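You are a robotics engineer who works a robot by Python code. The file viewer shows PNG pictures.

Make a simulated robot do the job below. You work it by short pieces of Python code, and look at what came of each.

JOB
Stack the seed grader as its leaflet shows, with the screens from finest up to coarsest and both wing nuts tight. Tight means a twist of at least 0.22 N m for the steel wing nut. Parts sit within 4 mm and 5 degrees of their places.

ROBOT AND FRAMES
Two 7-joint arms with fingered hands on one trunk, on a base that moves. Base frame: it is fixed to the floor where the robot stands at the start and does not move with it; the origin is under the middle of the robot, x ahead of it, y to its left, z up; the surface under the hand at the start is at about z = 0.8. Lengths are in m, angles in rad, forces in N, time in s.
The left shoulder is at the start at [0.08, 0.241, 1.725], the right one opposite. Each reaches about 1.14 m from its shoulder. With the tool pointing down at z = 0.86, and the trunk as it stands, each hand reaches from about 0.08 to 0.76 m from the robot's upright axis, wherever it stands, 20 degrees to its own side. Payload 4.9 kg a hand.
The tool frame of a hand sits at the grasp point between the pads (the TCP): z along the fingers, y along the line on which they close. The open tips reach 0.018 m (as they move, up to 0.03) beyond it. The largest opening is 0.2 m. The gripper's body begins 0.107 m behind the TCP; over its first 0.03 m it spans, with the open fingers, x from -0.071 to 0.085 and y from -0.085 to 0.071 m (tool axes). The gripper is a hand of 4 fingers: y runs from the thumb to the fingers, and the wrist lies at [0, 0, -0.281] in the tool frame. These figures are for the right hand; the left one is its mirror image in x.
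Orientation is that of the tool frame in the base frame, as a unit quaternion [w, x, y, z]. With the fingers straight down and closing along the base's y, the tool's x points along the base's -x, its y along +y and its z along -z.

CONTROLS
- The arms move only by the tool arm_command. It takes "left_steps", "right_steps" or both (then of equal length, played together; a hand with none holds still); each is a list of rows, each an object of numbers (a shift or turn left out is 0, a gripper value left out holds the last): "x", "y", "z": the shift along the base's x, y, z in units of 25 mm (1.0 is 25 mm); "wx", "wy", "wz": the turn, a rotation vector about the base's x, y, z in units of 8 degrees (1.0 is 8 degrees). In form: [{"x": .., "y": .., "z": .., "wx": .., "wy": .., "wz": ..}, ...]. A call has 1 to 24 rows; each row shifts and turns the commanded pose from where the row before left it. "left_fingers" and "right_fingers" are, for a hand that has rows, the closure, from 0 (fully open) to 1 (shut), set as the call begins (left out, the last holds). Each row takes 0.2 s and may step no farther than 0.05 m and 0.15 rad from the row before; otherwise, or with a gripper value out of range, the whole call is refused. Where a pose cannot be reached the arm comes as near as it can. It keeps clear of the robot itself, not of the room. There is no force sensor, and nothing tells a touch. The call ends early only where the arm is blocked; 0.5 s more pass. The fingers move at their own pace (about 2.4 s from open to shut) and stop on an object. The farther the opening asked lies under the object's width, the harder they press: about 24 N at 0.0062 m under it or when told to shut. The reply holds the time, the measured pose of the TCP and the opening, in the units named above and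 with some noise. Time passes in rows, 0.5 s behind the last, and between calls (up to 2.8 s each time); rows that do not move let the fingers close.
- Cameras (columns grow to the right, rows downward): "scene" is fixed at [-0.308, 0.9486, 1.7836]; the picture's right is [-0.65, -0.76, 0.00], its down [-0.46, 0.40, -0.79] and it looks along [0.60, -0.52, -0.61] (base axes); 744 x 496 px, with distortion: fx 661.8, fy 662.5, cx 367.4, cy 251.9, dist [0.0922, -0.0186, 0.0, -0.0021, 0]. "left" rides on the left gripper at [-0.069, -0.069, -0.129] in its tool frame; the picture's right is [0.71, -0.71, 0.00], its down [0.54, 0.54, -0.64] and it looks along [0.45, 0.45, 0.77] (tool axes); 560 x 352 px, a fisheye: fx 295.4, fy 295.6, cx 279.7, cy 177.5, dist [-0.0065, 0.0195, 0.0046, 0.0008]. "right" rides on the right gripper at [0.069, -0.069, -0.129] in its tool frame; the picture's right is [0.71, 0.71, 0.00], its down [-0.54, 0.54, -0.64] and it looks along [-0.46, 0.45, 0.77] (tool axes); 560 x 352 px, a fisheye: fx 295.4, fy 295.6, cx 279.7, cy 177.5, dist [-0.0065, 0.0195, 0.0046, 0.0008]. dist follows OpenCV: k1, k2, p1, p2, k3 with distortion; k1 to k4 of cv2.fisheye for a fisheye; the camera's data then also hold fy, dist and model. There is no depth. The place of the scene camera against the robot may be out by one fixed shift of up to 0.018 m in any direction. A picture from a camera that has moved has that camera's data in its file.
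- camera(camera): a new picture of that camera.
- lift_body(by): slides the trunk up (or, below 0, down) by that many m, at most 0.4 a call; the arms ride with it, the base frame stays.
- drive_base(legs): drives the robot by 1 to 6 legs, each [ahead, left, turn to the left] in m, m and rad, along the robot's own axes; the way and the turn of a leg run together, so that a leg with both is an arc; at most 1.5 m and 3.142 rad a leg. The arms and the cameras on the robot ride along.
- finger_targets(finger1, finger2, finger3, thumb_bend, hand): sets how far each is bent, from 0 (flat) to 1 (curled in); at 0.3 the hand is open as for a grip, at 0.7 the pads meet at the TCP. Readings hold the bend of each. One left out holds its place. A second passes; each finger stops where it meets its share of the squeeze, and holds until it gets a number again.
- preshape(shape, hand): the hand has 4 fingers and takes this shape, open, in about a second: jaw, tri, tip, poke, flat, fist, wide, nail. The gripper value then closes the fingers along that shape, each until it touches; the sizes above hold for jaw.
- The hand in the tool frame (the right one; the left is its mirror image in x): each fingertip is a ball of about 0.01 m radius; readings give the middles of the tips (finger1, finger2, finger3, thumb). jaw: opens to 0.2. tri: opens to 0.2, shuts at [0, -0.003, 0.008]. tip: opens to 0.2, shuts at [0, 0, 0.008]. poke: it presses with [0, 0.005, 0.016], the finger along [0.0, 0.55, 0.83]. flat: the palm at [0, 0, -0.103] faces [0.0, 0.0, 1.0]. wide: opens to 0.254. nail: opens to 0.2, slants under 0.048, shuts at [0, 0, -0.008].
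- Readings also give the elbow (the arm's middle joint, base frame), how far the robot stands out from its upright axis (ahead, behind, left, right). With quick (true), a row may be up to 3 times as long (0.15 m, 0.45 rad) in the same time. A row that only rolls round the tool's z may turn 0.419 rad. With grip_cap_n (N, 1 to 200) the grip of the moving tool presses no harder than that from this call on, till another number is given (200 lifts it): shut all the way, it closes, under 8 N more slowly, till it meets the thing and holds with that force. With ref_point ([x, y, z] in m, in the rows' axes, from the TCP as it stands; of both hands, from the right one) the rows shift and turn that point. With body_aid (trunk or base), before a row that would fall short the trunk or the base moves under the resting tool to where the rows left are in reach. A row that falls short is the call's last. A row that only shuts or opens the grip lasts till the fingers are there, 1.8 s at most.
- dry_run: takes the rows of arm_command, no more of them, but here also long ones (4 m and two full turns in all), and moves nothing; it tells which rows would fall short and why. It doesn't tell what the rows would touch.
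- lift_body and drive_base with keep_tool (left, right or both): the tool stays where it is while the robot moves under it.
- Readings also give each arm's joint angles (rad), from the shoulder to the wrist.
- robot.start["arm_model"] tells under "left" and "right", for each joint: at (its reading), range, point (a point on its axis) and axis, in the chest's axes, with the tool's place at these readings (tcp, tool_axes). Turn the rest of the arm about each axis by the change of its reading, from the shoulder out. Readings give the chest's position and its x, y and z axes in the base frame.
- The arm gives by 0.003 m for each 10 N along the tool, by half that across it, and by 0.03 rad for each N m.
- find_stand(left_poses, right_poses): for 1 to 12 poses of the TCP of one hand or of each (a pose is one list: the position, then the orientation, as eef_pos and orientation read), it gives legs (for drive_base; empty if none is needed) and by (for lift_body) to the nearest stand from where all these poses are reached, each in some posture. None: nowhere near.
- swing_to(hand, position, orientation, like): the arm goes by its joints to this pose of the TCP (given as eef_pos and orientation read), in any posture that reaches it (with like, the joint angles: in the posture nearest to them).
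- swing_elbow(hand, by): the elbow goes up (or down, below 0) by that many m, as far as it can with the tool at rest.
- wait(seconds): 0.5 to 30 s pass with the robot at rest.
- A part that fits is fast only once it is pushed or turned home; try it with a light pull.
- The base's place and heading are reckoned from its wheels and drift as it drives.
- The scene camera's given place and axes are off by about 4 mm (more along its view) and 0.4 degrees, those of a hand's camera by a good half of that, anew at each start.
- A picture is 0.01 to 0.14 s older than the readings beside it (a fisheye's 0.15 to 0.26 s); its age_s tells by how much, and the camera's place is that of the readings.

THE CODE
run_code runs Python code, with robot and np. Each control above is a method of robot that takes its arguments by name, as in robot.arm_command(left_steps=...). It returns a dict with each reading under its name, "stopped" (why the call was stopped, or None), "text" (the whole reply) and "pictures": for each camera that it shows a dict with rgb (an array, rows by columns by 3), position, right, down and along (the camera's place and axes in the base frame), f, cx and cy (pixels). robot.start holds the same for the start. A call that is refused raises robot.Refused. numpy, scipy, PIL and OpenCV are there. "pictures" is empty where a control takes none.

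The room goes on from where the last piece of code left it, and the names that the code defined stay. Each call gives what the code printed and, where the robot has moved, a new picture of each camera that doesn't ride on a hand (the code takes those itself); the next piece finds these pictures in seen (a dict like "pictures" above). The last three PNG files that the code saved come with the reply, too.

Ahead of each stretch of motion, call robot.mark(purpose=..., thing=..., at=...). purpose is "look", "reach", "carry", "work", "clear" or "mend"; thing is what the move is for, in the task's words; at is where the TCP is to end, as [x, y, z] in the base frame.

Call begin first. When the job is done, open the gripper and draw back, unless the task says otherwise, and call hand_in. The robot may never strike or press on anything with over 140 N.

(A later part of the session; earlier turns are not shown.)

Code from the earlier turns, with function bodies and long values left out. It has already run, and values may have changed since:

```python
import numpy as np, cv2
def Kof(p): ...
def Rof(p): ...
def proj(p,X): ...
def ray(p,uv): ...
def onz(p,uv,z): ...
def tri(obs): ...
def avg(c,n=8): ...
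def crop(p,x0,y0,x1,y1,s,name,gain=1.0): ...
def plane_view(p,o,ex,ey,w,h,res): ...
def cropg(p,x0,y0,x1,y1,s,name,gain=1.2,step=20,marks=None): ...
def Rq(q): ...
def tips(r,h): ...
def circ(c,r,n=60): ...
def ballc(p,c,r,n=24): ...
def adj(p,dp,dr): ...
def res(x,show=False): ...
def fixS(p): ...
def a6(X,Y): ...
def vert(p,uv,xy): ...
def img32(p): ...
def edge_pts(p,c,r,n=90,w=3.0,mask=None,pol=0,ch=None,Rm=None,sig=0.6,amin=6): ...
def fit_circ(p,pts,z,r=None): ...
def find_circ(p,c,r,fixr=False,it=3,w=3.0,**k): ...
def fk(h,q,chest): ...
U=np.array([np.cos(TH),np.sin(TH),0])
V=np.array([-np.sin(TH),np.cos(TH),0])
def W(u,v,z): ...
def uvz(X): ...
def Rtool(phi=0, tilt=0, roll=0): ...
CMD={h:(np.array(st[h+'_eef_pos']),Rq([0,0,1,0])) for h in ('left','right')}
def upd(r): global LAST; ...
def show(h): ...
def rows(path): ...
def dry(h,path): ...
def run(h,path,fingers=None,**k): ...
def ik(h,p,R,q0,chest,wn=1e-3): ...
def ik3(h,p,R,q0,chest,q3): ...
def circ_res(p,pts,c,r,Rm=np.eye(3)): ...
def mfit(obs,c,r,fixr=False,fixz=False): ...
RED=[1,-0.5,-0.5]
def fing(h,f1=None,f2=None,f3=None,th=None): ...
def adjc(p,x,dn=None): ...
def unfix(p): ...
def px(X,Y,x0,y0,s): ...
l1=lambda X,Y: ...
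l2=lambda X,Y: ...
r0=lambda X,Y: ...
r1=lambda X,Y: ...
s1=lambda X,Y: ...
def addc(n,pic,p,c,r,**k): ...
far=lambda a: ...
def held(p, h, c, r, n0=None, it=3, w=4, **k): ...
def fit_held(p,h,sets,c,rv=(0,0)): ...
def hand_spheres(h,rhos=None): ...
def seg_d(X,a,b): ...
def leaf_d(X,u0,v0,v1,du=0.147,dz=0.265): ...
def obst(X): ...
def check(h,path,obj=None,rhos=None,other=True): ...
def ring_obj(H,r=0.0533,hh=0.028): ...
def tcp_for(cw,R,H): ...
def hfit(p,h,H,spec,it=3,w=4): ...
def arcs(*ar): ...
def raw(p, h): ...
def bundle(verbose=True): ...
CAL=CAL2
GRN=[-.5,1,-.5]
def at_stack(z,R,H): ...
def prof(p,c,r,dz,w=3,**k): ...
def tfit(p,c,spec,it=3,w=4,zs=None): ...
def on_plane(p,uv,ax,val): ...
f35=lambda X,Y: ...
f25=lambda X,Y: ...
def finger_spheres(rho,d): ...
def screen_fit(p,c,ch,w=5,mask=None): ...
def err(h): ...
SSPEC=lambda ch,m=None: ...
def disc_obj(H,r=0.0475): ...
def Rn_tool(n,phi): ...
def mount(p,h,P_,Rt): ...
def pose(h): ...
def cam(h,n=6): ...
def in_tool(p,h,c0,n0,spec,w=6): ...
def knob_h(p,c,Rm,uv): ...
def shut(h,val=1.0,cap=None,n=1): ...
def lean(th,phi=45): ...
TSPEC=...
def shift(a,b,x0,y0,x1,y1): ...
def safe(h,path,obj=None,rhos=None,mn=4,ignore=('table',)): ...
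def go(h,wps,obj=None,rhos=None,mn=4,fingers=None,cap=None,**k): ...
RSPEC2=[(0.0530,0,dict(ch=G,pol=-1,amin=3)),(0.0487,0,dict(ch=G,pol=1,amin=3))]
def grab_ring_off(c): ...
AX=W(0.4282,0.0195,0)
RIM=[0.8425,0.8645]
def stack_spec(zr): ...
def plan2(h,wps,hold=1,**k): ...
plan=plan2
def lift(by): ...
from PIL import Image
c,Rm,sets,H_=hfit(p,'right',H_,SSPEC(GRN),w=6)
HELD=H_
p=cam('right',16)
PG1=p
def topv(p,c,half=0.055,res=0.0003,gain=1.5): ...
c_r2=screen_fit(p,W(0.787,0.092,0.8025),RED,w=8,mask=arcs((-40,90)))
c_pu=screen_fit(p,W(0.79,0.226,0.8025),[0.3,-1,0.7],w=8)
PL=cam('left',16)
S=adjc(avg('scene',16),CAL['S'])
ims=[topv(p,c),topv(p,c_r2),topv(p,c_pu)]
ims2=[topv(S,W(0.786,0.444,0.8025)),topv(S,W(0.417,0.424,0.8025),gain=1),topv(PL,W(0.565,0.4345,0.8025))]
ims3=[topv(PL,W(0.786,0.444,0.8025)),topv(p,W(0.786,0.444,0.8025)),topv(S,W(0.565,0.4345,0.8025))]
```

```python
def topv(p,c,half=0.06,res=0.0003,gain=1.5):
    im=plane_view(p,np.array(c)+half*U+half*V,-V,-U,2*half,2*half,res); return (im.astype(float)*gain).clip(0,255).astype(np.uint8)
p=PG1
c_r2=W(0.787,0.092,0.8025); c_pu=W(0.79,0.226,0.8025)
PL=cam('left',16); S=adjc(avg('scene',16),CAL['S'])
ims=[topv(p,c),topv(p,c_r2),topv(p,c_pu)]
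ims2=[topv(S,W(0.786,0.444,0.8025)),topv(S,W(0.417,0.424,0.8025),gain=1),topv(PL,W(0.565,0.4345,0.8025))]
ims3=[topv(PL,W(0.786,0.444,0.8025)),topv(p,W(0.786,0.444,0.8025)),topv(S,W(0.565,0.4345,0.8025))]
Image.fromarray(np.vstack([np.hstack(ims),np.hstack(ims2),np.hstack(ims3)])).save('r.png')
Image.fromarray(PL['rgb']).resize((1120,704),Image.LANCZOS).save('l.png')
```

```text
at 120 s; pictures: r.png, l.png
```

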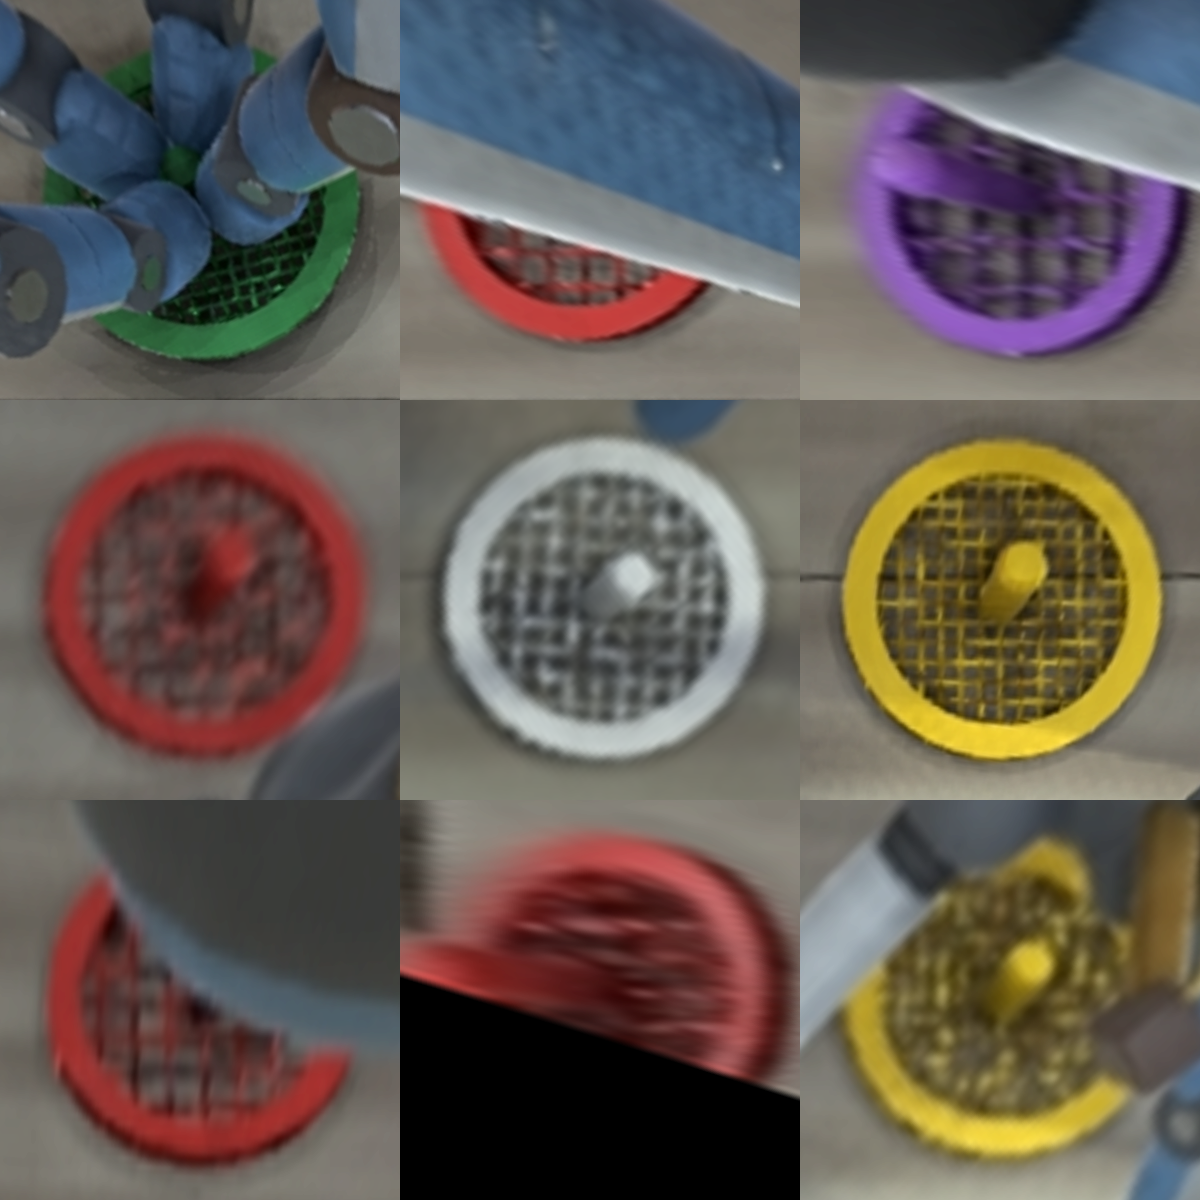

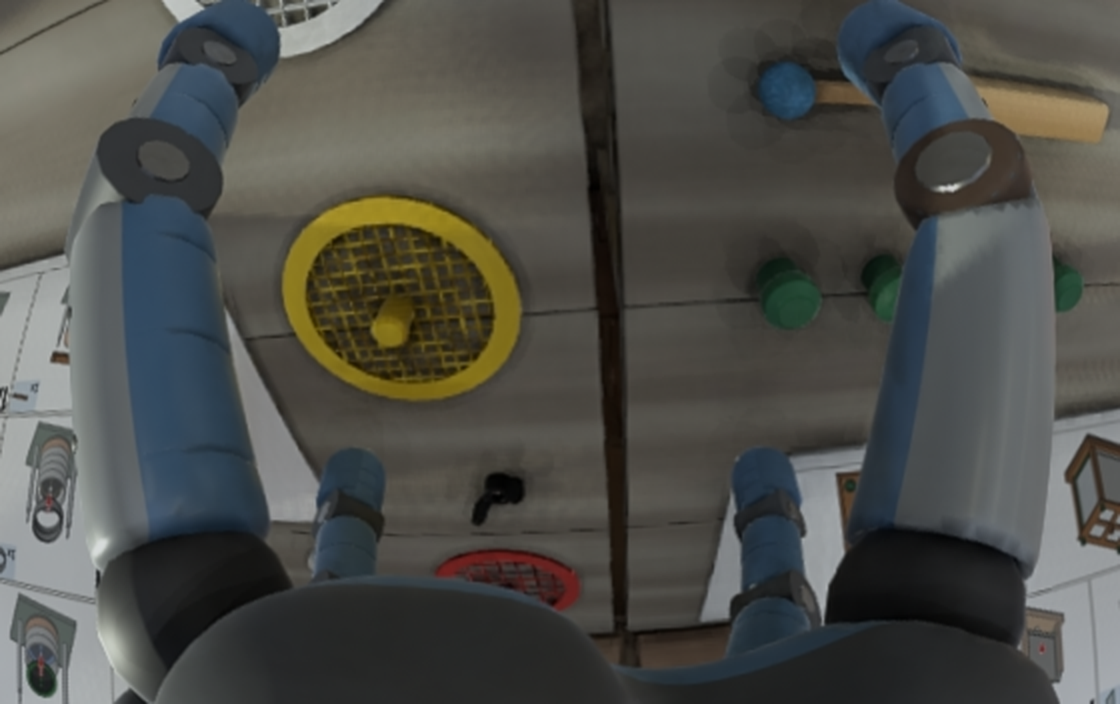

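```python
pp=CMD['right'][0]; sp=hand_spheres('right'); R=CMD['right'][1]
for dz in (0,0.04,0.08,0.12,0.17):
    X=pp+[0,0,dz]+sp[:,:3]@R.T; print(dz,{k:round(float((v-sp[:,3]).min()),3) for k,v in obst(uvz(X)).items() if k in('leaflet','wall')})
lift(0.17)
p=cam('right',16); PG2=p
c,Rm,sets,H_=hfit(p,'right',HELD,SSPEC(GRN),w=4)
Image.fromarray((p['rgb']*1.4).clip(0,255).astype(np.uint8)).resize((1120,704),Image.LANCZOS).save('r.png')
PL=cam('left',16); PL2=PL
Image.fromarray((PL['rgb']*1.4).clip(0,255).astype(np.uint8)).resize((1120,704),Image.LANCZOS).save('l.png')
Image.fromarray(np.hstack([topv(p,c_r2),topv(p,c_pu),topv(PL,W(0.786,0.444,0.8025))])).save('t.png')
```

```text
0 {'leaflet': 0.073, 'wall': 0.026}
0.04 {'leaflet': 0.058, 'wall': 0.026}
0.08 {'leaflet': 0.048, 'wall': 0.026}
0.12 {'leaflet': 0.049, 'wall': 0.026}
0.17 {'leaflet': 0.052, 'wall': 0.026}
right t 122.2 uvz [ 0.7851 -0.0824  1.0075] err mm [-0.1 -1.3 -0.9] rot err deg [-0.11  0.03  0.01] w 0.0086
  bend [0.68, 0.68, 0.68, 0.68] tips [[0.0142, -0.0003, 0.0096], [0.0001, 0.0131, 0.0086], [-0.0149, 0.0004, 0.0084], [-0.0002, -0.0155, 0.0078]]
  q [-0.417, 0.866, -0.112, 0.644, 0.084, -1.504, -1.009] elbow [0.414, -0.0882, 1.3635] chest z 1.6166
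left [0.5396 0.4994 1.0214] [-0.0004 -0.0006  0.0014]
centre [ 0.7853 -0.0831  0.9853] in tool [-0.     -0.0003  0.0223] normal lean deg (u,v) [-1.15  0.55] res 0.17 [87]
at 122 s; pictures: scene, r.png, l.png, t.png
```

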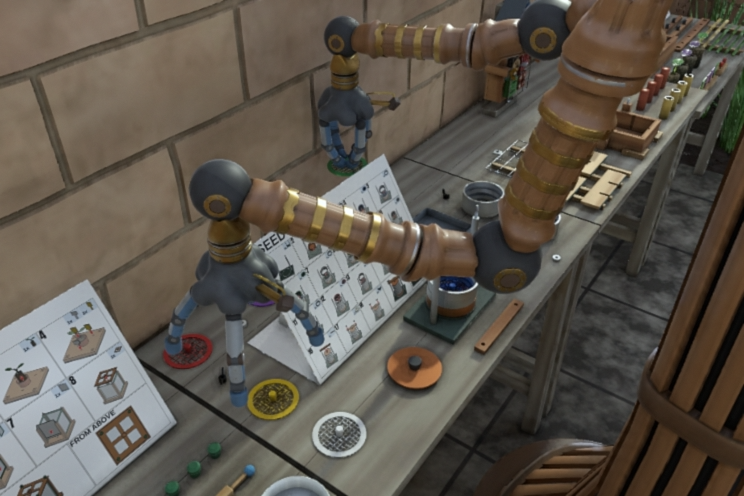

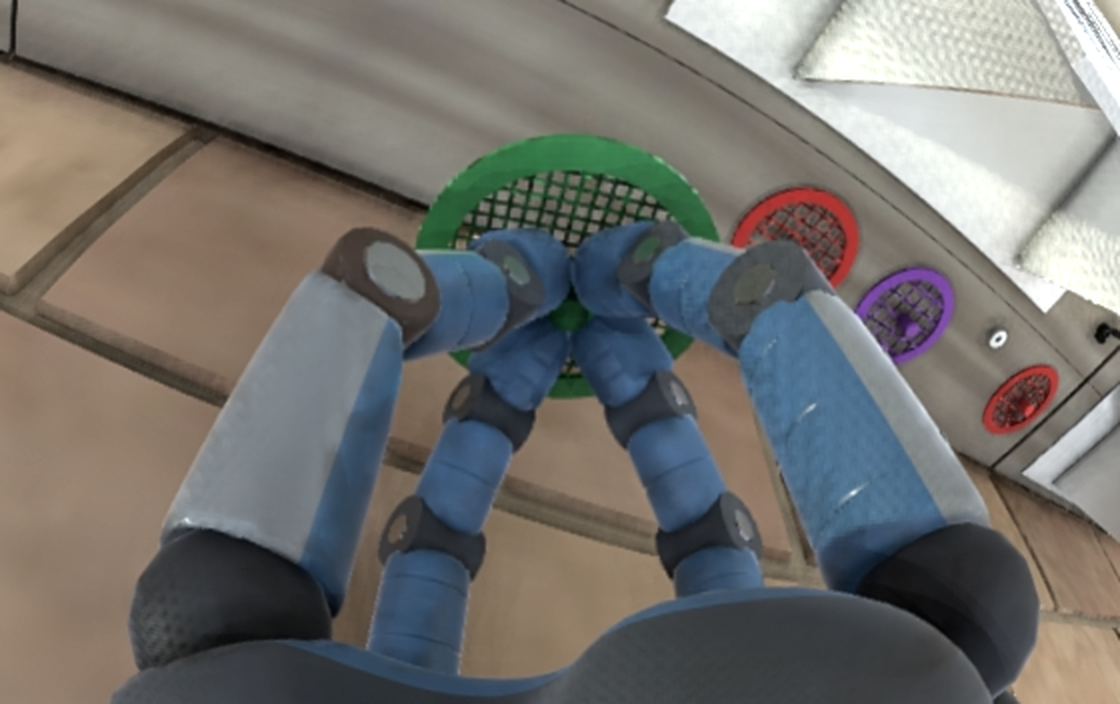

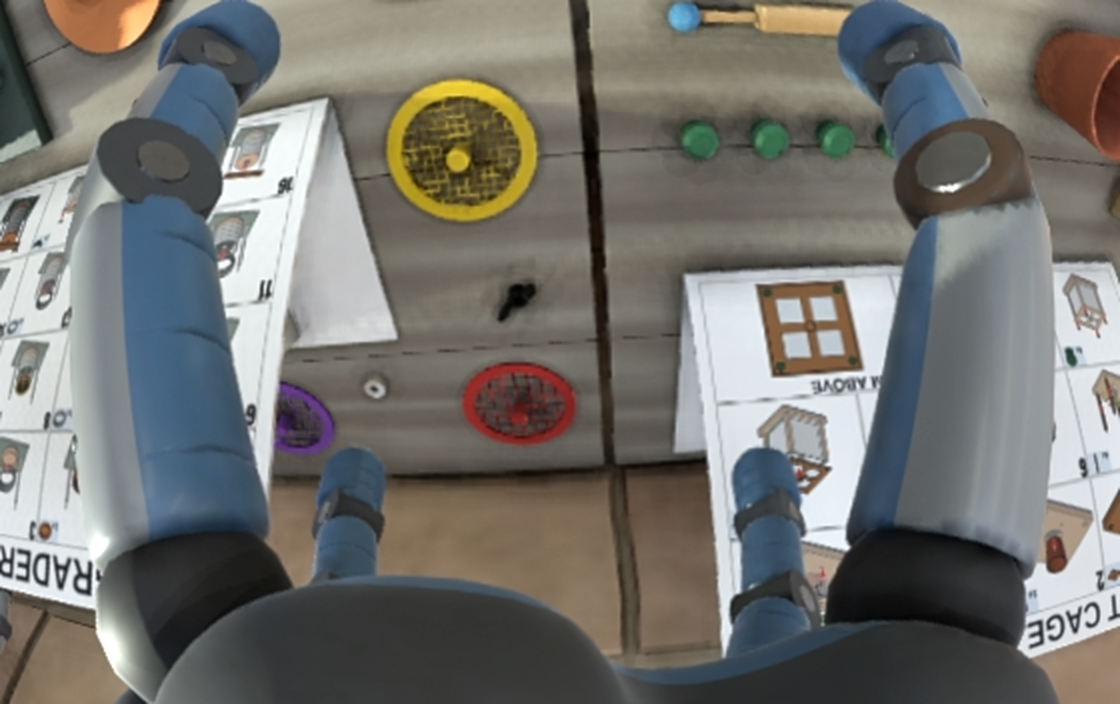

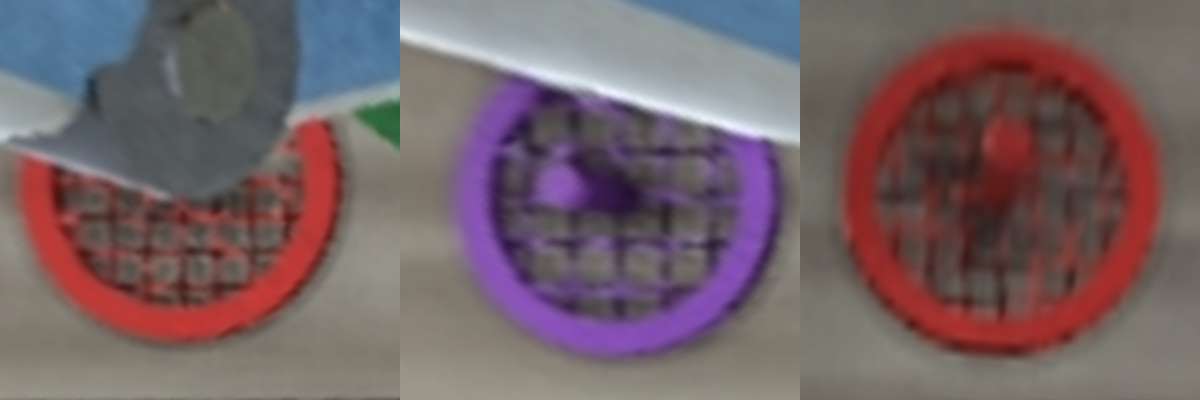

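```python
HELD=H_
print(uvz(onz(PG2,np.array([[404.,115.]]),0.8025)))
def clr(h,p,R,rhos=None):
    sp=hand_spheres(h,rhos); X=p+sp[:,:3]@R.T
    o={k:(v-sp[:,3]) for k,v in obst(uvz(X)).items()}
    return {k:(round(float(v.min())*1000,1),sp[v.argmin(),:3].round(3).tolist()) for k,v in o.items() if v.min()<0.03}
for th in (0,3,5,8,10):
    R=lean(th); zc=RIM[2]-0.016+0.0475*np.sin(np.radians(th))+0.001
    t=at_stack(zc,R,HELD); print(th,uvz(t).round(4),clr('right',t,R))
S=adjc(avg('scene',12),CAL['S'])
sp=hand_spheres('right'); P_,Rt=pose('right')
cropg(S,300,40,410,190,7,'s.png',gain=1.6,marks=[proj(S,P_+circ([0,0,z],0.069,40)@Rt.T) for z in (-0.103,-0.135)])
```

```text
[0.77481122 0.09602615 0.8025    ]
0 [0.4284 0.0197 0.8941] {'postA': (3.2, [0.042, 0.042, -0.113]), 'postB': (2.0, [-0.042, -0.042, -0.113])}
3 [0.4272 0.0197 0.8965] {'postA': (4.0, [0.042, 0.042, -0.113]), 'postB': (3.2, [-0.042, -0.042, -0.113])}
5 [0.4265 0.0197 0.8981] {'postA': (4.3, [0.033, 0.049, -0.113]), 'postB': (3.1, [-0.049, -0.033, -0.113])}
8 [0.4253 0.0197 0.9005] {'postA': (5.2, [0.033, 0.049, -0.113]), 'postB': (4.3, [-0.049, -0.033, -0.113])}
10 [0.4245 0.0197 0.902 ] {'postA': (7.2, [0.033, 0.049, -0.113]), 'postB': (6.4, [-0.055, -0.023, -0.113])}
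at 122 s; pictures: s.png
```

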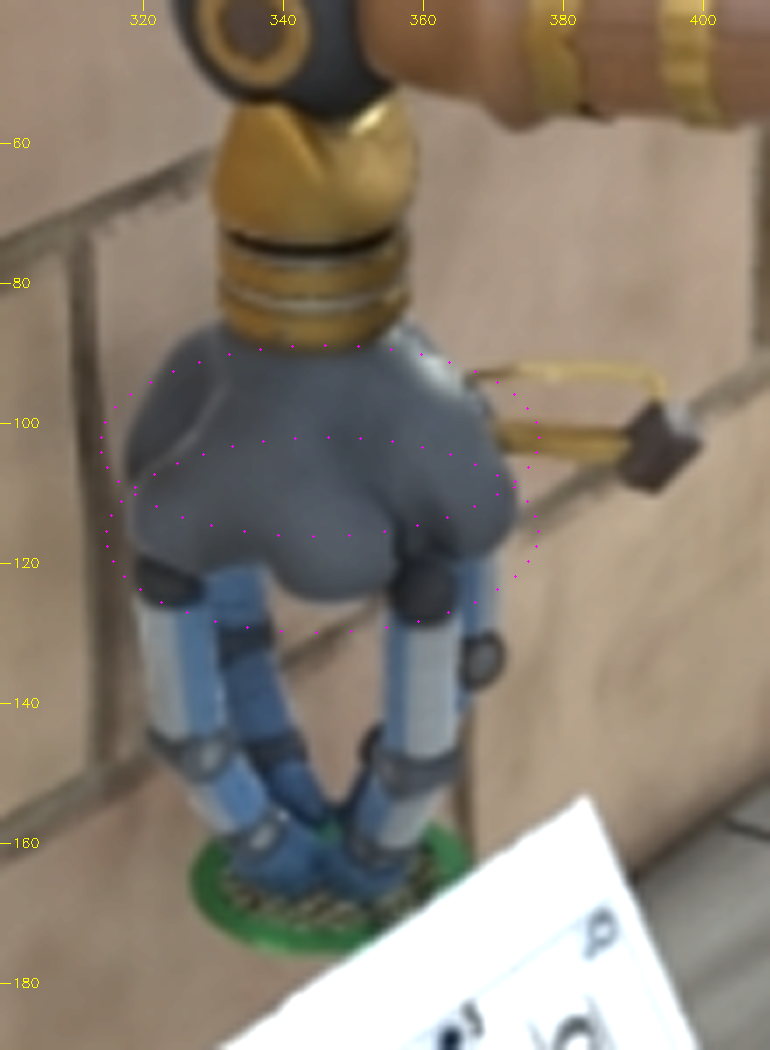

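```python
R5=lean(5)
hov=at_stack(0.908,R5,HELD)
wps=[(W(0.745,-0.19,1.01),Rtool(66)),(W(0.52,-0.205,1.0),Rtool(55)),(W(0.34,-0.17,0.965),lean(3,47)),(W(0.285,0.0195,0.94),R5),(hov,R5)]
path=plan('right',wps,v=0.042,rnd=0.07,acc=4)
safe('right',path,disc_obj(HELD),mn=3)
robot.mark(purpose='carry',thing='green screen',at=[float(x) for x in hov])
run('right',path)
p=cam('right')
c,Rm,sets,H_=hfit(p,'right',HELD,SSPEC(GRN),w=4)
cs,ss=tfit(p,AX+[0,0,RIM[2]],TSPEC,w=6,zs=0.002)
cropg(p,170,10,400,220,5,'r.png',gain=1.4,marks=[s[0] for s in sets]+[(s[0],(0,255,255)) for s in ss])
```

```text
clear: {'hand-postA': (13, 25), 'hand-postB': (12, 25), 'hand-wall': (28, 1), 'obj-postA': (20, 24), 'obj-postB': (19, 24)} rows 25 q4 min 0.68 q6 -1.92..-1.53 q7 -1.01..-0.06
right t 129.0 uvz [0.4257 0.0195 0.9286] err mm [-0.8 -0.3 -1.6] rot err deg [-0.12  0.08 -0.12] w 0.0094
  bend [0.68, 0.68, 0.68, 0.68] tips [[0.0143, -0.0001, 0.0081], [-0.0001, 0.0138, 0.0082], [-0.0147, 0.0, 0.0082], [-0.0002, -0.0146, 0.0086]]
  q [-0.401, 0.024, -0.464, 1.744, -0.042, -1.693, -0.159] elbow [0.1137, -0.2057, 1.1708] chest z 1.6174
centre [0.4277 0.0187 0.9077] in tool [ 0.0004 -0.0004  0.0217] normal lean deg (u,v) [-4.39  0.78] res 0.23 [87]
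target [0.4271 0.0199 0.8867] res 0.21 [87, 69] sd mm [0.1 0.1 0.3]
at 129 s; pictures: scene, r.png
```

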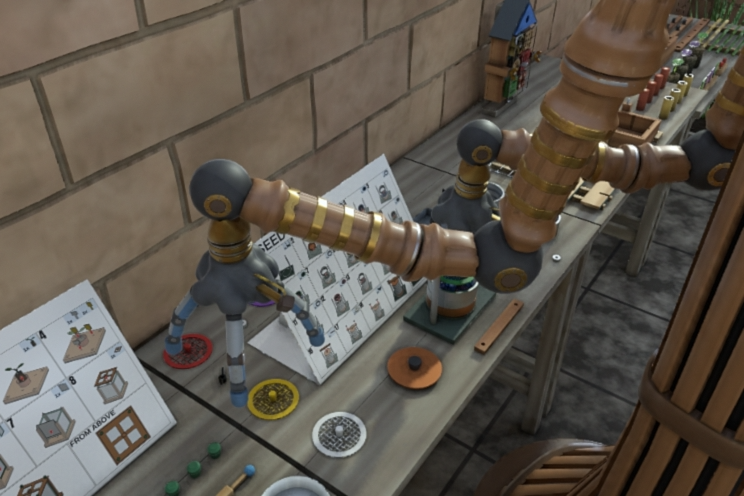

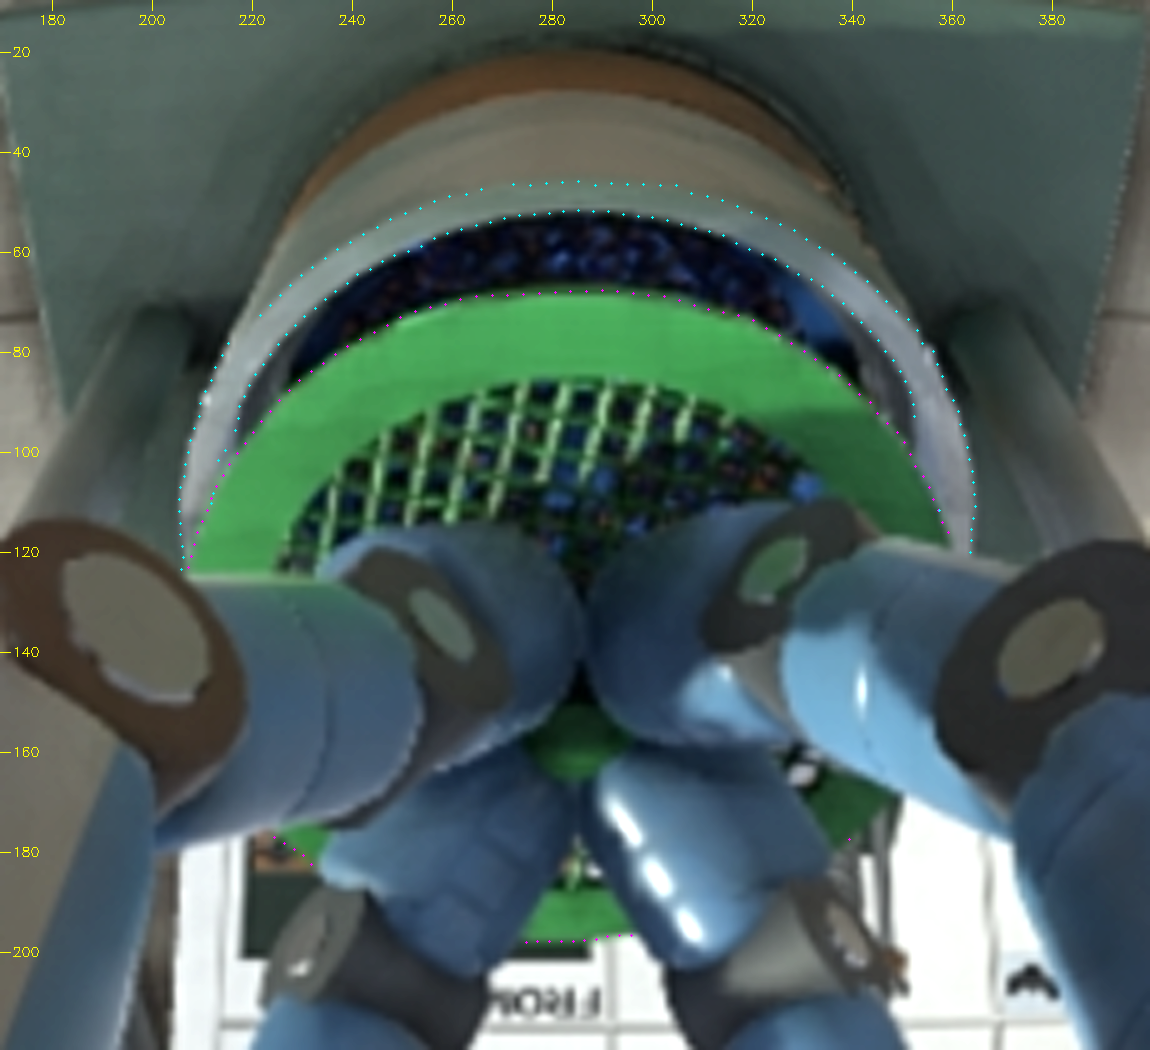

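```python
d=cs-c; d[2]=0.0055+cs[2]-c[2]
go('right',[(CMD['right'][0]+d,None)],v=0.007,acc=2,mn=2)
p=cam('right')
c,Rm,sets,H_=hfit(p,'right',HELD,SSPEC(GRN),w=4)
cs,ss=tfit(p,cs,TSPEC,w=4,zs=0.002)
print('offset',uvz(cs-c).round(4))
cropg(p,170,10,400,220,5,'r.png',gain=1.4,marks=[s[0] for s in sets]+[(s[0],(0,255,255)) for s in ss])
```

```text
clear: {'hand-postA': (4, 5), 'hand-postB': (5, 5)} rows 5 q4 min 1.71 q6 -1.70..-1.66 q7 -0.16..-0.15
right t 130.2 uvz [0.4257 0.02   0.9142] err mm [-0.1 -0.9 -0.5] rot err deg [-0.12  0.08 -0.12] w 0.0094
  bend [0.68, 0.68, 0.68, 0.68] tips [[0.0143, -0.0001, 0.0081], [-0.0001, 0.0138, 0.0082], [-0.0147, 0.0, 0.0082], [-0.0002, -0.0146, 0.0086]]
  q [-0.403, 0.019, -0.464, 1.71, -0.042, -1.656, -0.155] elbow [0.1178, -0.205, 1.1708] chest z 1.6174
centre [0.4268 0.0197 0.8931] in tool [ 0.0005 -0.0005  0.0211] normal lean deg (u,v) [-3.69  0.81] res 0.21 [87]
target [0.426  0.02   0.8872] res 0.19 [76, 68] sd mm [0.1 0.1 0.4]
offset [-0.0008  0.0003 -0.0059]
at 130 s; pictures: scene, r.png
```

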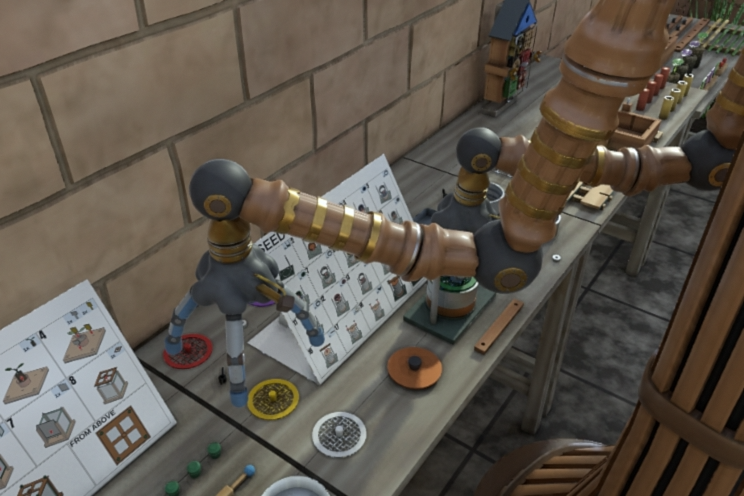

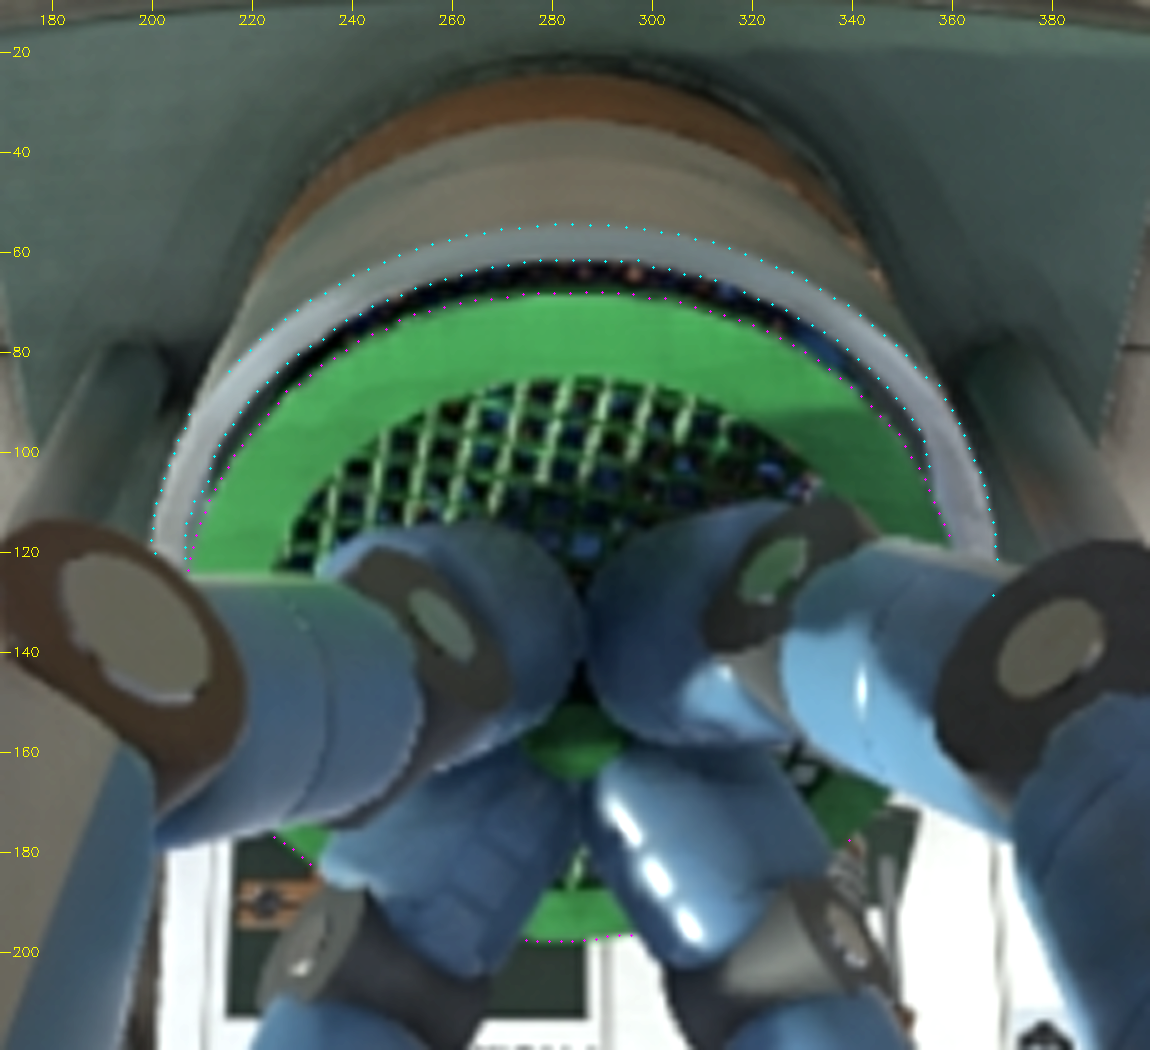

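```python
go('right',[(CMD['right'][0]+W(-0.0006,0.0003,-0.018),None)],v=0.007,acc=2,mn=1)
p=cam('right')
c,Rm,sets,H_=hfit(p,'right',HELD,SSPEC(GRN,arcs((-140,-60),(60,140),(-20,20))),w=4)
cs,ss=tfit(p,cs,TSPEC[:1],w=4,zs=0.001)
print('offset',uvz(cs-c).round(4))
cropg(p,170,10,400,220,5,'r.png',gain=1.4,marks=[s[0] for s in sets]+[(s[0],(0,255,255)) for s in ss])
```

```text
clear: {'hand-postA': (3, 5), 'hand-postB': (4, 1)} rows 5 q4 min 1.67 q6 -1.66..-1.62 q7 -0.15..-0.15
right t 131.3 uvz [0.4241 0.0197 0.8957] err mm [-1.1 -1.4 -1. ] rot err deg [-0.12  0.08 -0.12] w 0.0094
  bend [0.68, 0.68, 0.68, 0.68] tips [[0.0143, -0.0001, 0.0081], [-0.0001, 0.0138, 0.0082], [-0.0147, 0.0, 0.0082], [-0.0002, -0.0146, 0.0086]]
  q [-0.403, 0.019, -0.464, 1.667, -0.044, -1.614, -0.154] elbow [0.1178, -0.205, 1.1708] chest z 1.6174
centre [0.4263 0.0196 0.8742] in tool [-0.     -0.0003  0.0223] normal lean deg (u,v) [-0.  0.] res 0.0 []
target [0.4255 0.02   0.8869] res 0.11 [61] sd mm [0.2 0.1 0.5]
offset [-0.0008  0.0004  0.0127]
at 131 s; pictures: scene, r.png
```

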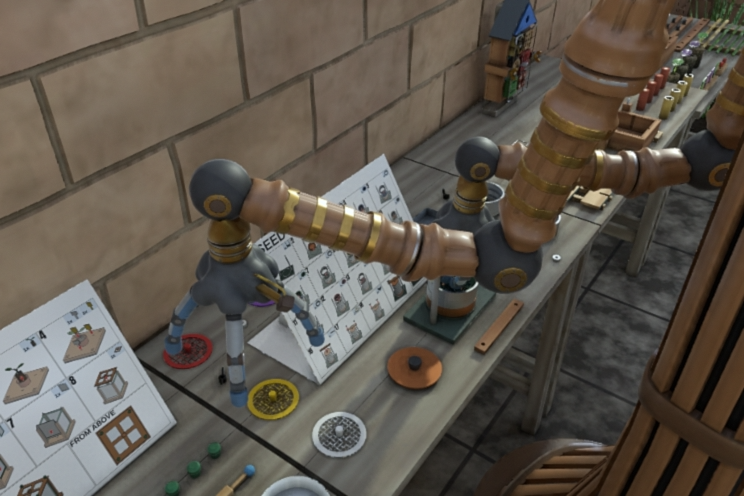

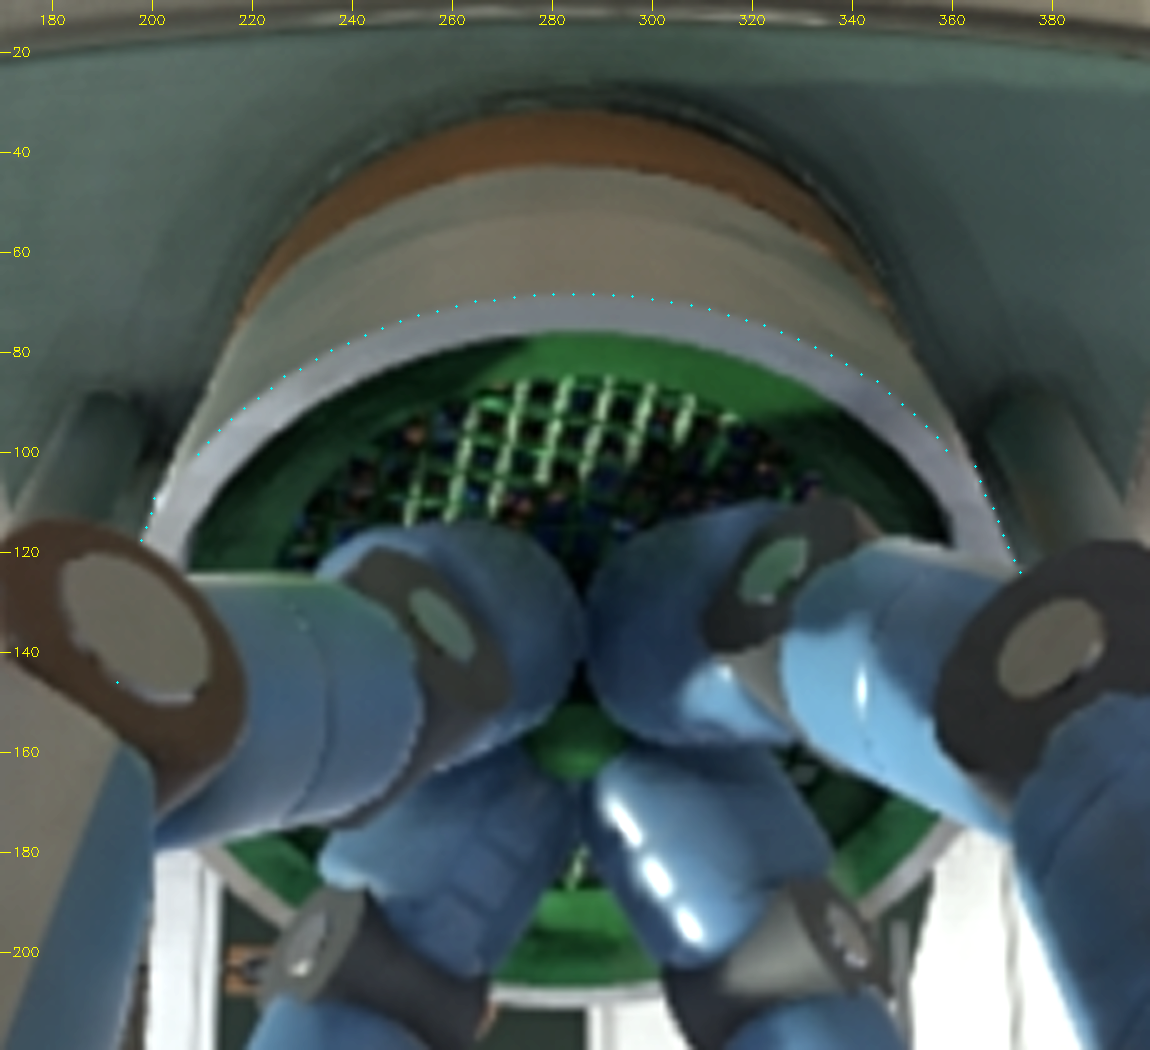

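```python
up=CMD['right'][0]+W(-0.003,0,0.036)
robot.mark(purpose='clear',thing='green screen',at=[float(x) for x in up])
path=[CMD['right']]*3+plan('right',[(up,None)],v=0.015,acc=2)[1:]
safe('right',path,rhos=[0.025]*4,mn=1)
run('right',path,fingers=0.86,grip_cap_n=200)
p=cam('right')
cs,ss=tfit(p,cs,TSPEC,w=4,zs=0.001)
cg,Rg,sg,_=hfit(p,'right',((cs+[0,0,-0.016]-pose('right')[0])@pose('right')[1],pose('right')[1].T),[(0.0378,0,dict(ch=GRN,pol=1,amin=3))],w=4)
print('screen rel rim',uvz(cg-cs).round(4))
cropg(p,170,10,400,220,5,'r.png',gain=1.4,marks=[s[0] for s in sg]+[(s[0],(0,255,255)) for s in ss]+[(proj(p,circ(cs+[0,0,-0.016],0.0378,50)),(255,255,0)),(proj(p,circ(cs,0.006,20)),(255,255,0))])
```

```text
clear: {'hand-postA': (3, 1), 'hand-postB': (4, 1)} rows 7 q4 min 1.67 q6 -1.71..-1.62 q7 -0.15..-0.15
right t 133.9 uvz [0.4201 0.0194 0.9325] err mm [-2.1 -1.8 -0.2] rot err deg [-0.12  0.08 -0.12] w 0.0281
  bend [0.65, 0.64, 0.64, 0.64] tips [[0.0233, -0.0001, 0.0077], [0.0001, 0.0244, 0.0075], [-0.023, 0.0001, 0.0081], [-0.0002, -0.024, 0.0081]]
  q [-0.405, 0.014, -0.464, 1.761, -0.045, -1.702, -0.155] elbow [0.1123, -0.2085, 1.1703] chest z 1.6174
target [0.4264 0.0204 0.8885] res 0.11 [72, 69] sd mm [0.2 0.1 0.5]
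centre [0.4257 0.0201 0.8746] in tool [0.0004 0.0007 0.0585] normal lean deg (u,v) [ 5.53 -3.37] res 0.45 [78]
screen rel rim [-0.0007 -0.0003 -0.0139]
at 134 s; pictures: scene, r.png
```

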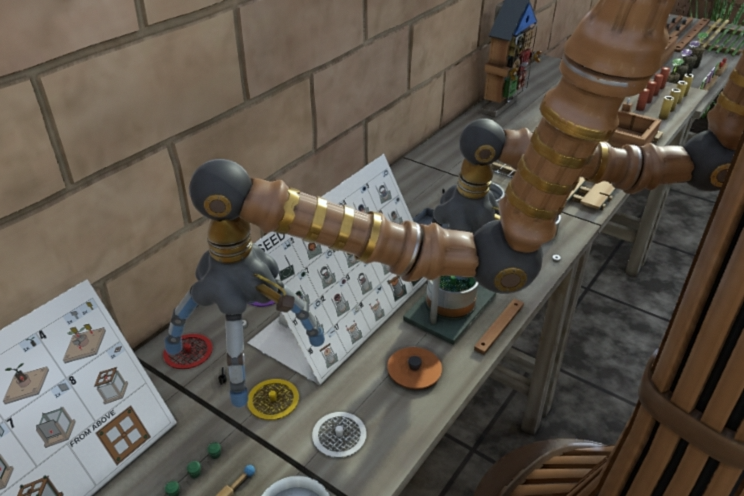

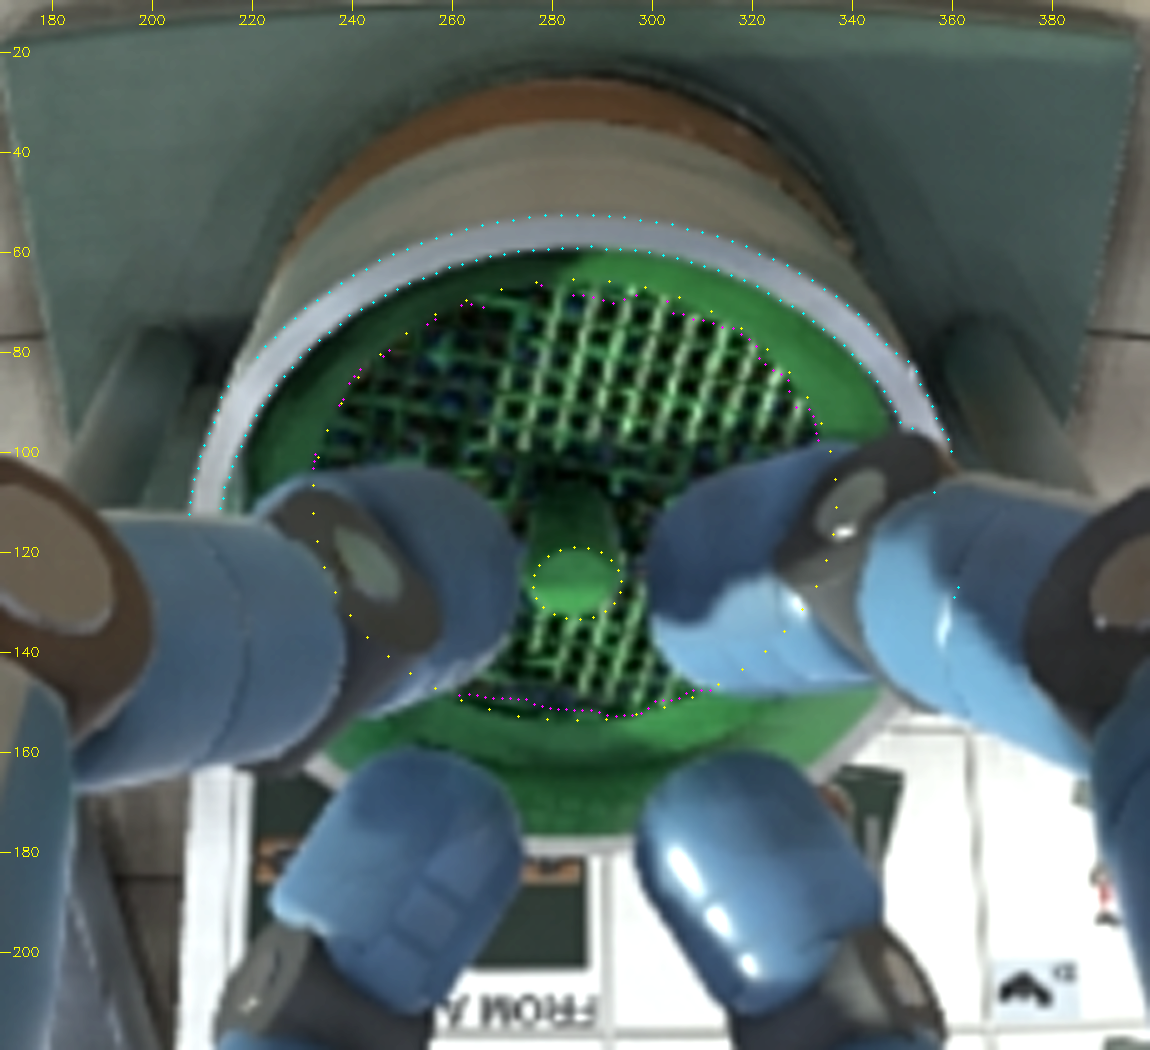

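```python
c0=W(0.402,-0.346,0.851)
back=W(0.295,0.0205,0.935)
robot.mark(purpose='clear',thing='green screen',at=[float(x) for x in back])
go('right',[(back,None)],v=0.04,acc=2,hold=0,mn=3)
hv=c0-0.039*U+[0,0,0.05]
robot.mark(purpose='reach',thing='ring 3',at=[float(x) for x in c0-0.039*U])
go('right',[(W(0.28,-0.10,0.935),lean(3,32)),(W(0.32,-0.27,0.925),Rtool(8)),(hv,Rtool())],rhos=[0.0625]*4,fingers=0.475,v=0.045,rnd=0.06)
fing('right',0.49,0.28,0.49,0.60)
p=cam('right')
cr,sr=tfit(p,c0,RSPEC2,w=10)
Image.fromarray((p['rgb']*1.4).clip(0,255).astype(np.uint8)).resize((1120,704),Image.LANCZOS).save('l.png')
cropg(p,200,10,430,220,5,'r.png',gain=1.4,marks=[s[0] for s in sr])
```

```text
clear: {'hand-postA': (8, 2), 'hand-postB': (10, 2)} rows 5 q4 min 1.77 q6 -1.72..-1.71 q7 -0.15..-0.09
right t 135.4 uvz [0.2945 0.0185 0.9354] err mm [-0.5 -2.   0.4] rot err deg [-0.02  0.02 -0.12] w 0.0281
  bend [0.65, 0.64, 0.64, 0.64] tips [[0.0233, -0.0001, 0.0077], [0.0001, 0.0244, 0.0075], [-0.023, 0.0001, 0.0081], [-0.0002, -0.024, 0.0081]]
  q [-0.456, -0.232, -0.499, 1.979, -0.169, -1.703, -0.106] elbow [0.012, -0.2524, 1.1744] chest z 1.6177
clear: {} rows 12 q4 min 1.93 q6 -1.71..-1.67 q7 -0.41..-0.12
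right t 138.7 uvz [ 0.3628 -0.3486  0.9011] err mm [-0.2 -2.6  0.1] rot err deg [0.02 0.16 0.41] w 0.1048
  bend [0.49, 0.49, 0.49, 0.49] tips [[0.062, 0.0004, 0.0079], [-0.0002, 0.0623, 0.0076], [-0.0621, 0.0001, 0.0079], [0.0001, -0.0618, 0.0076]]
  q [-0.07, -0.232, 0.087, 1.927, 0.019, -1.695, -0.251] elbow [0.0172, -0.2462, 1.1718] chest z 1.6182
bend [0.49, 0.36, 0.49, 0.6] tips [[0.062, 0.0004, 0.0079], [0.0, 0.0937, 0.008], [-0.0621, 0.0001, 0.0079], [0.0003, -0.0349, 0.0083]] w 0.056 fingers
target [ 0.4009 -0.3501  0.8511] res 0.11 [127, 167] sd mm [0.1 0.1 0.1]
at 140 s; pictures: scene, l.png, r.png
```

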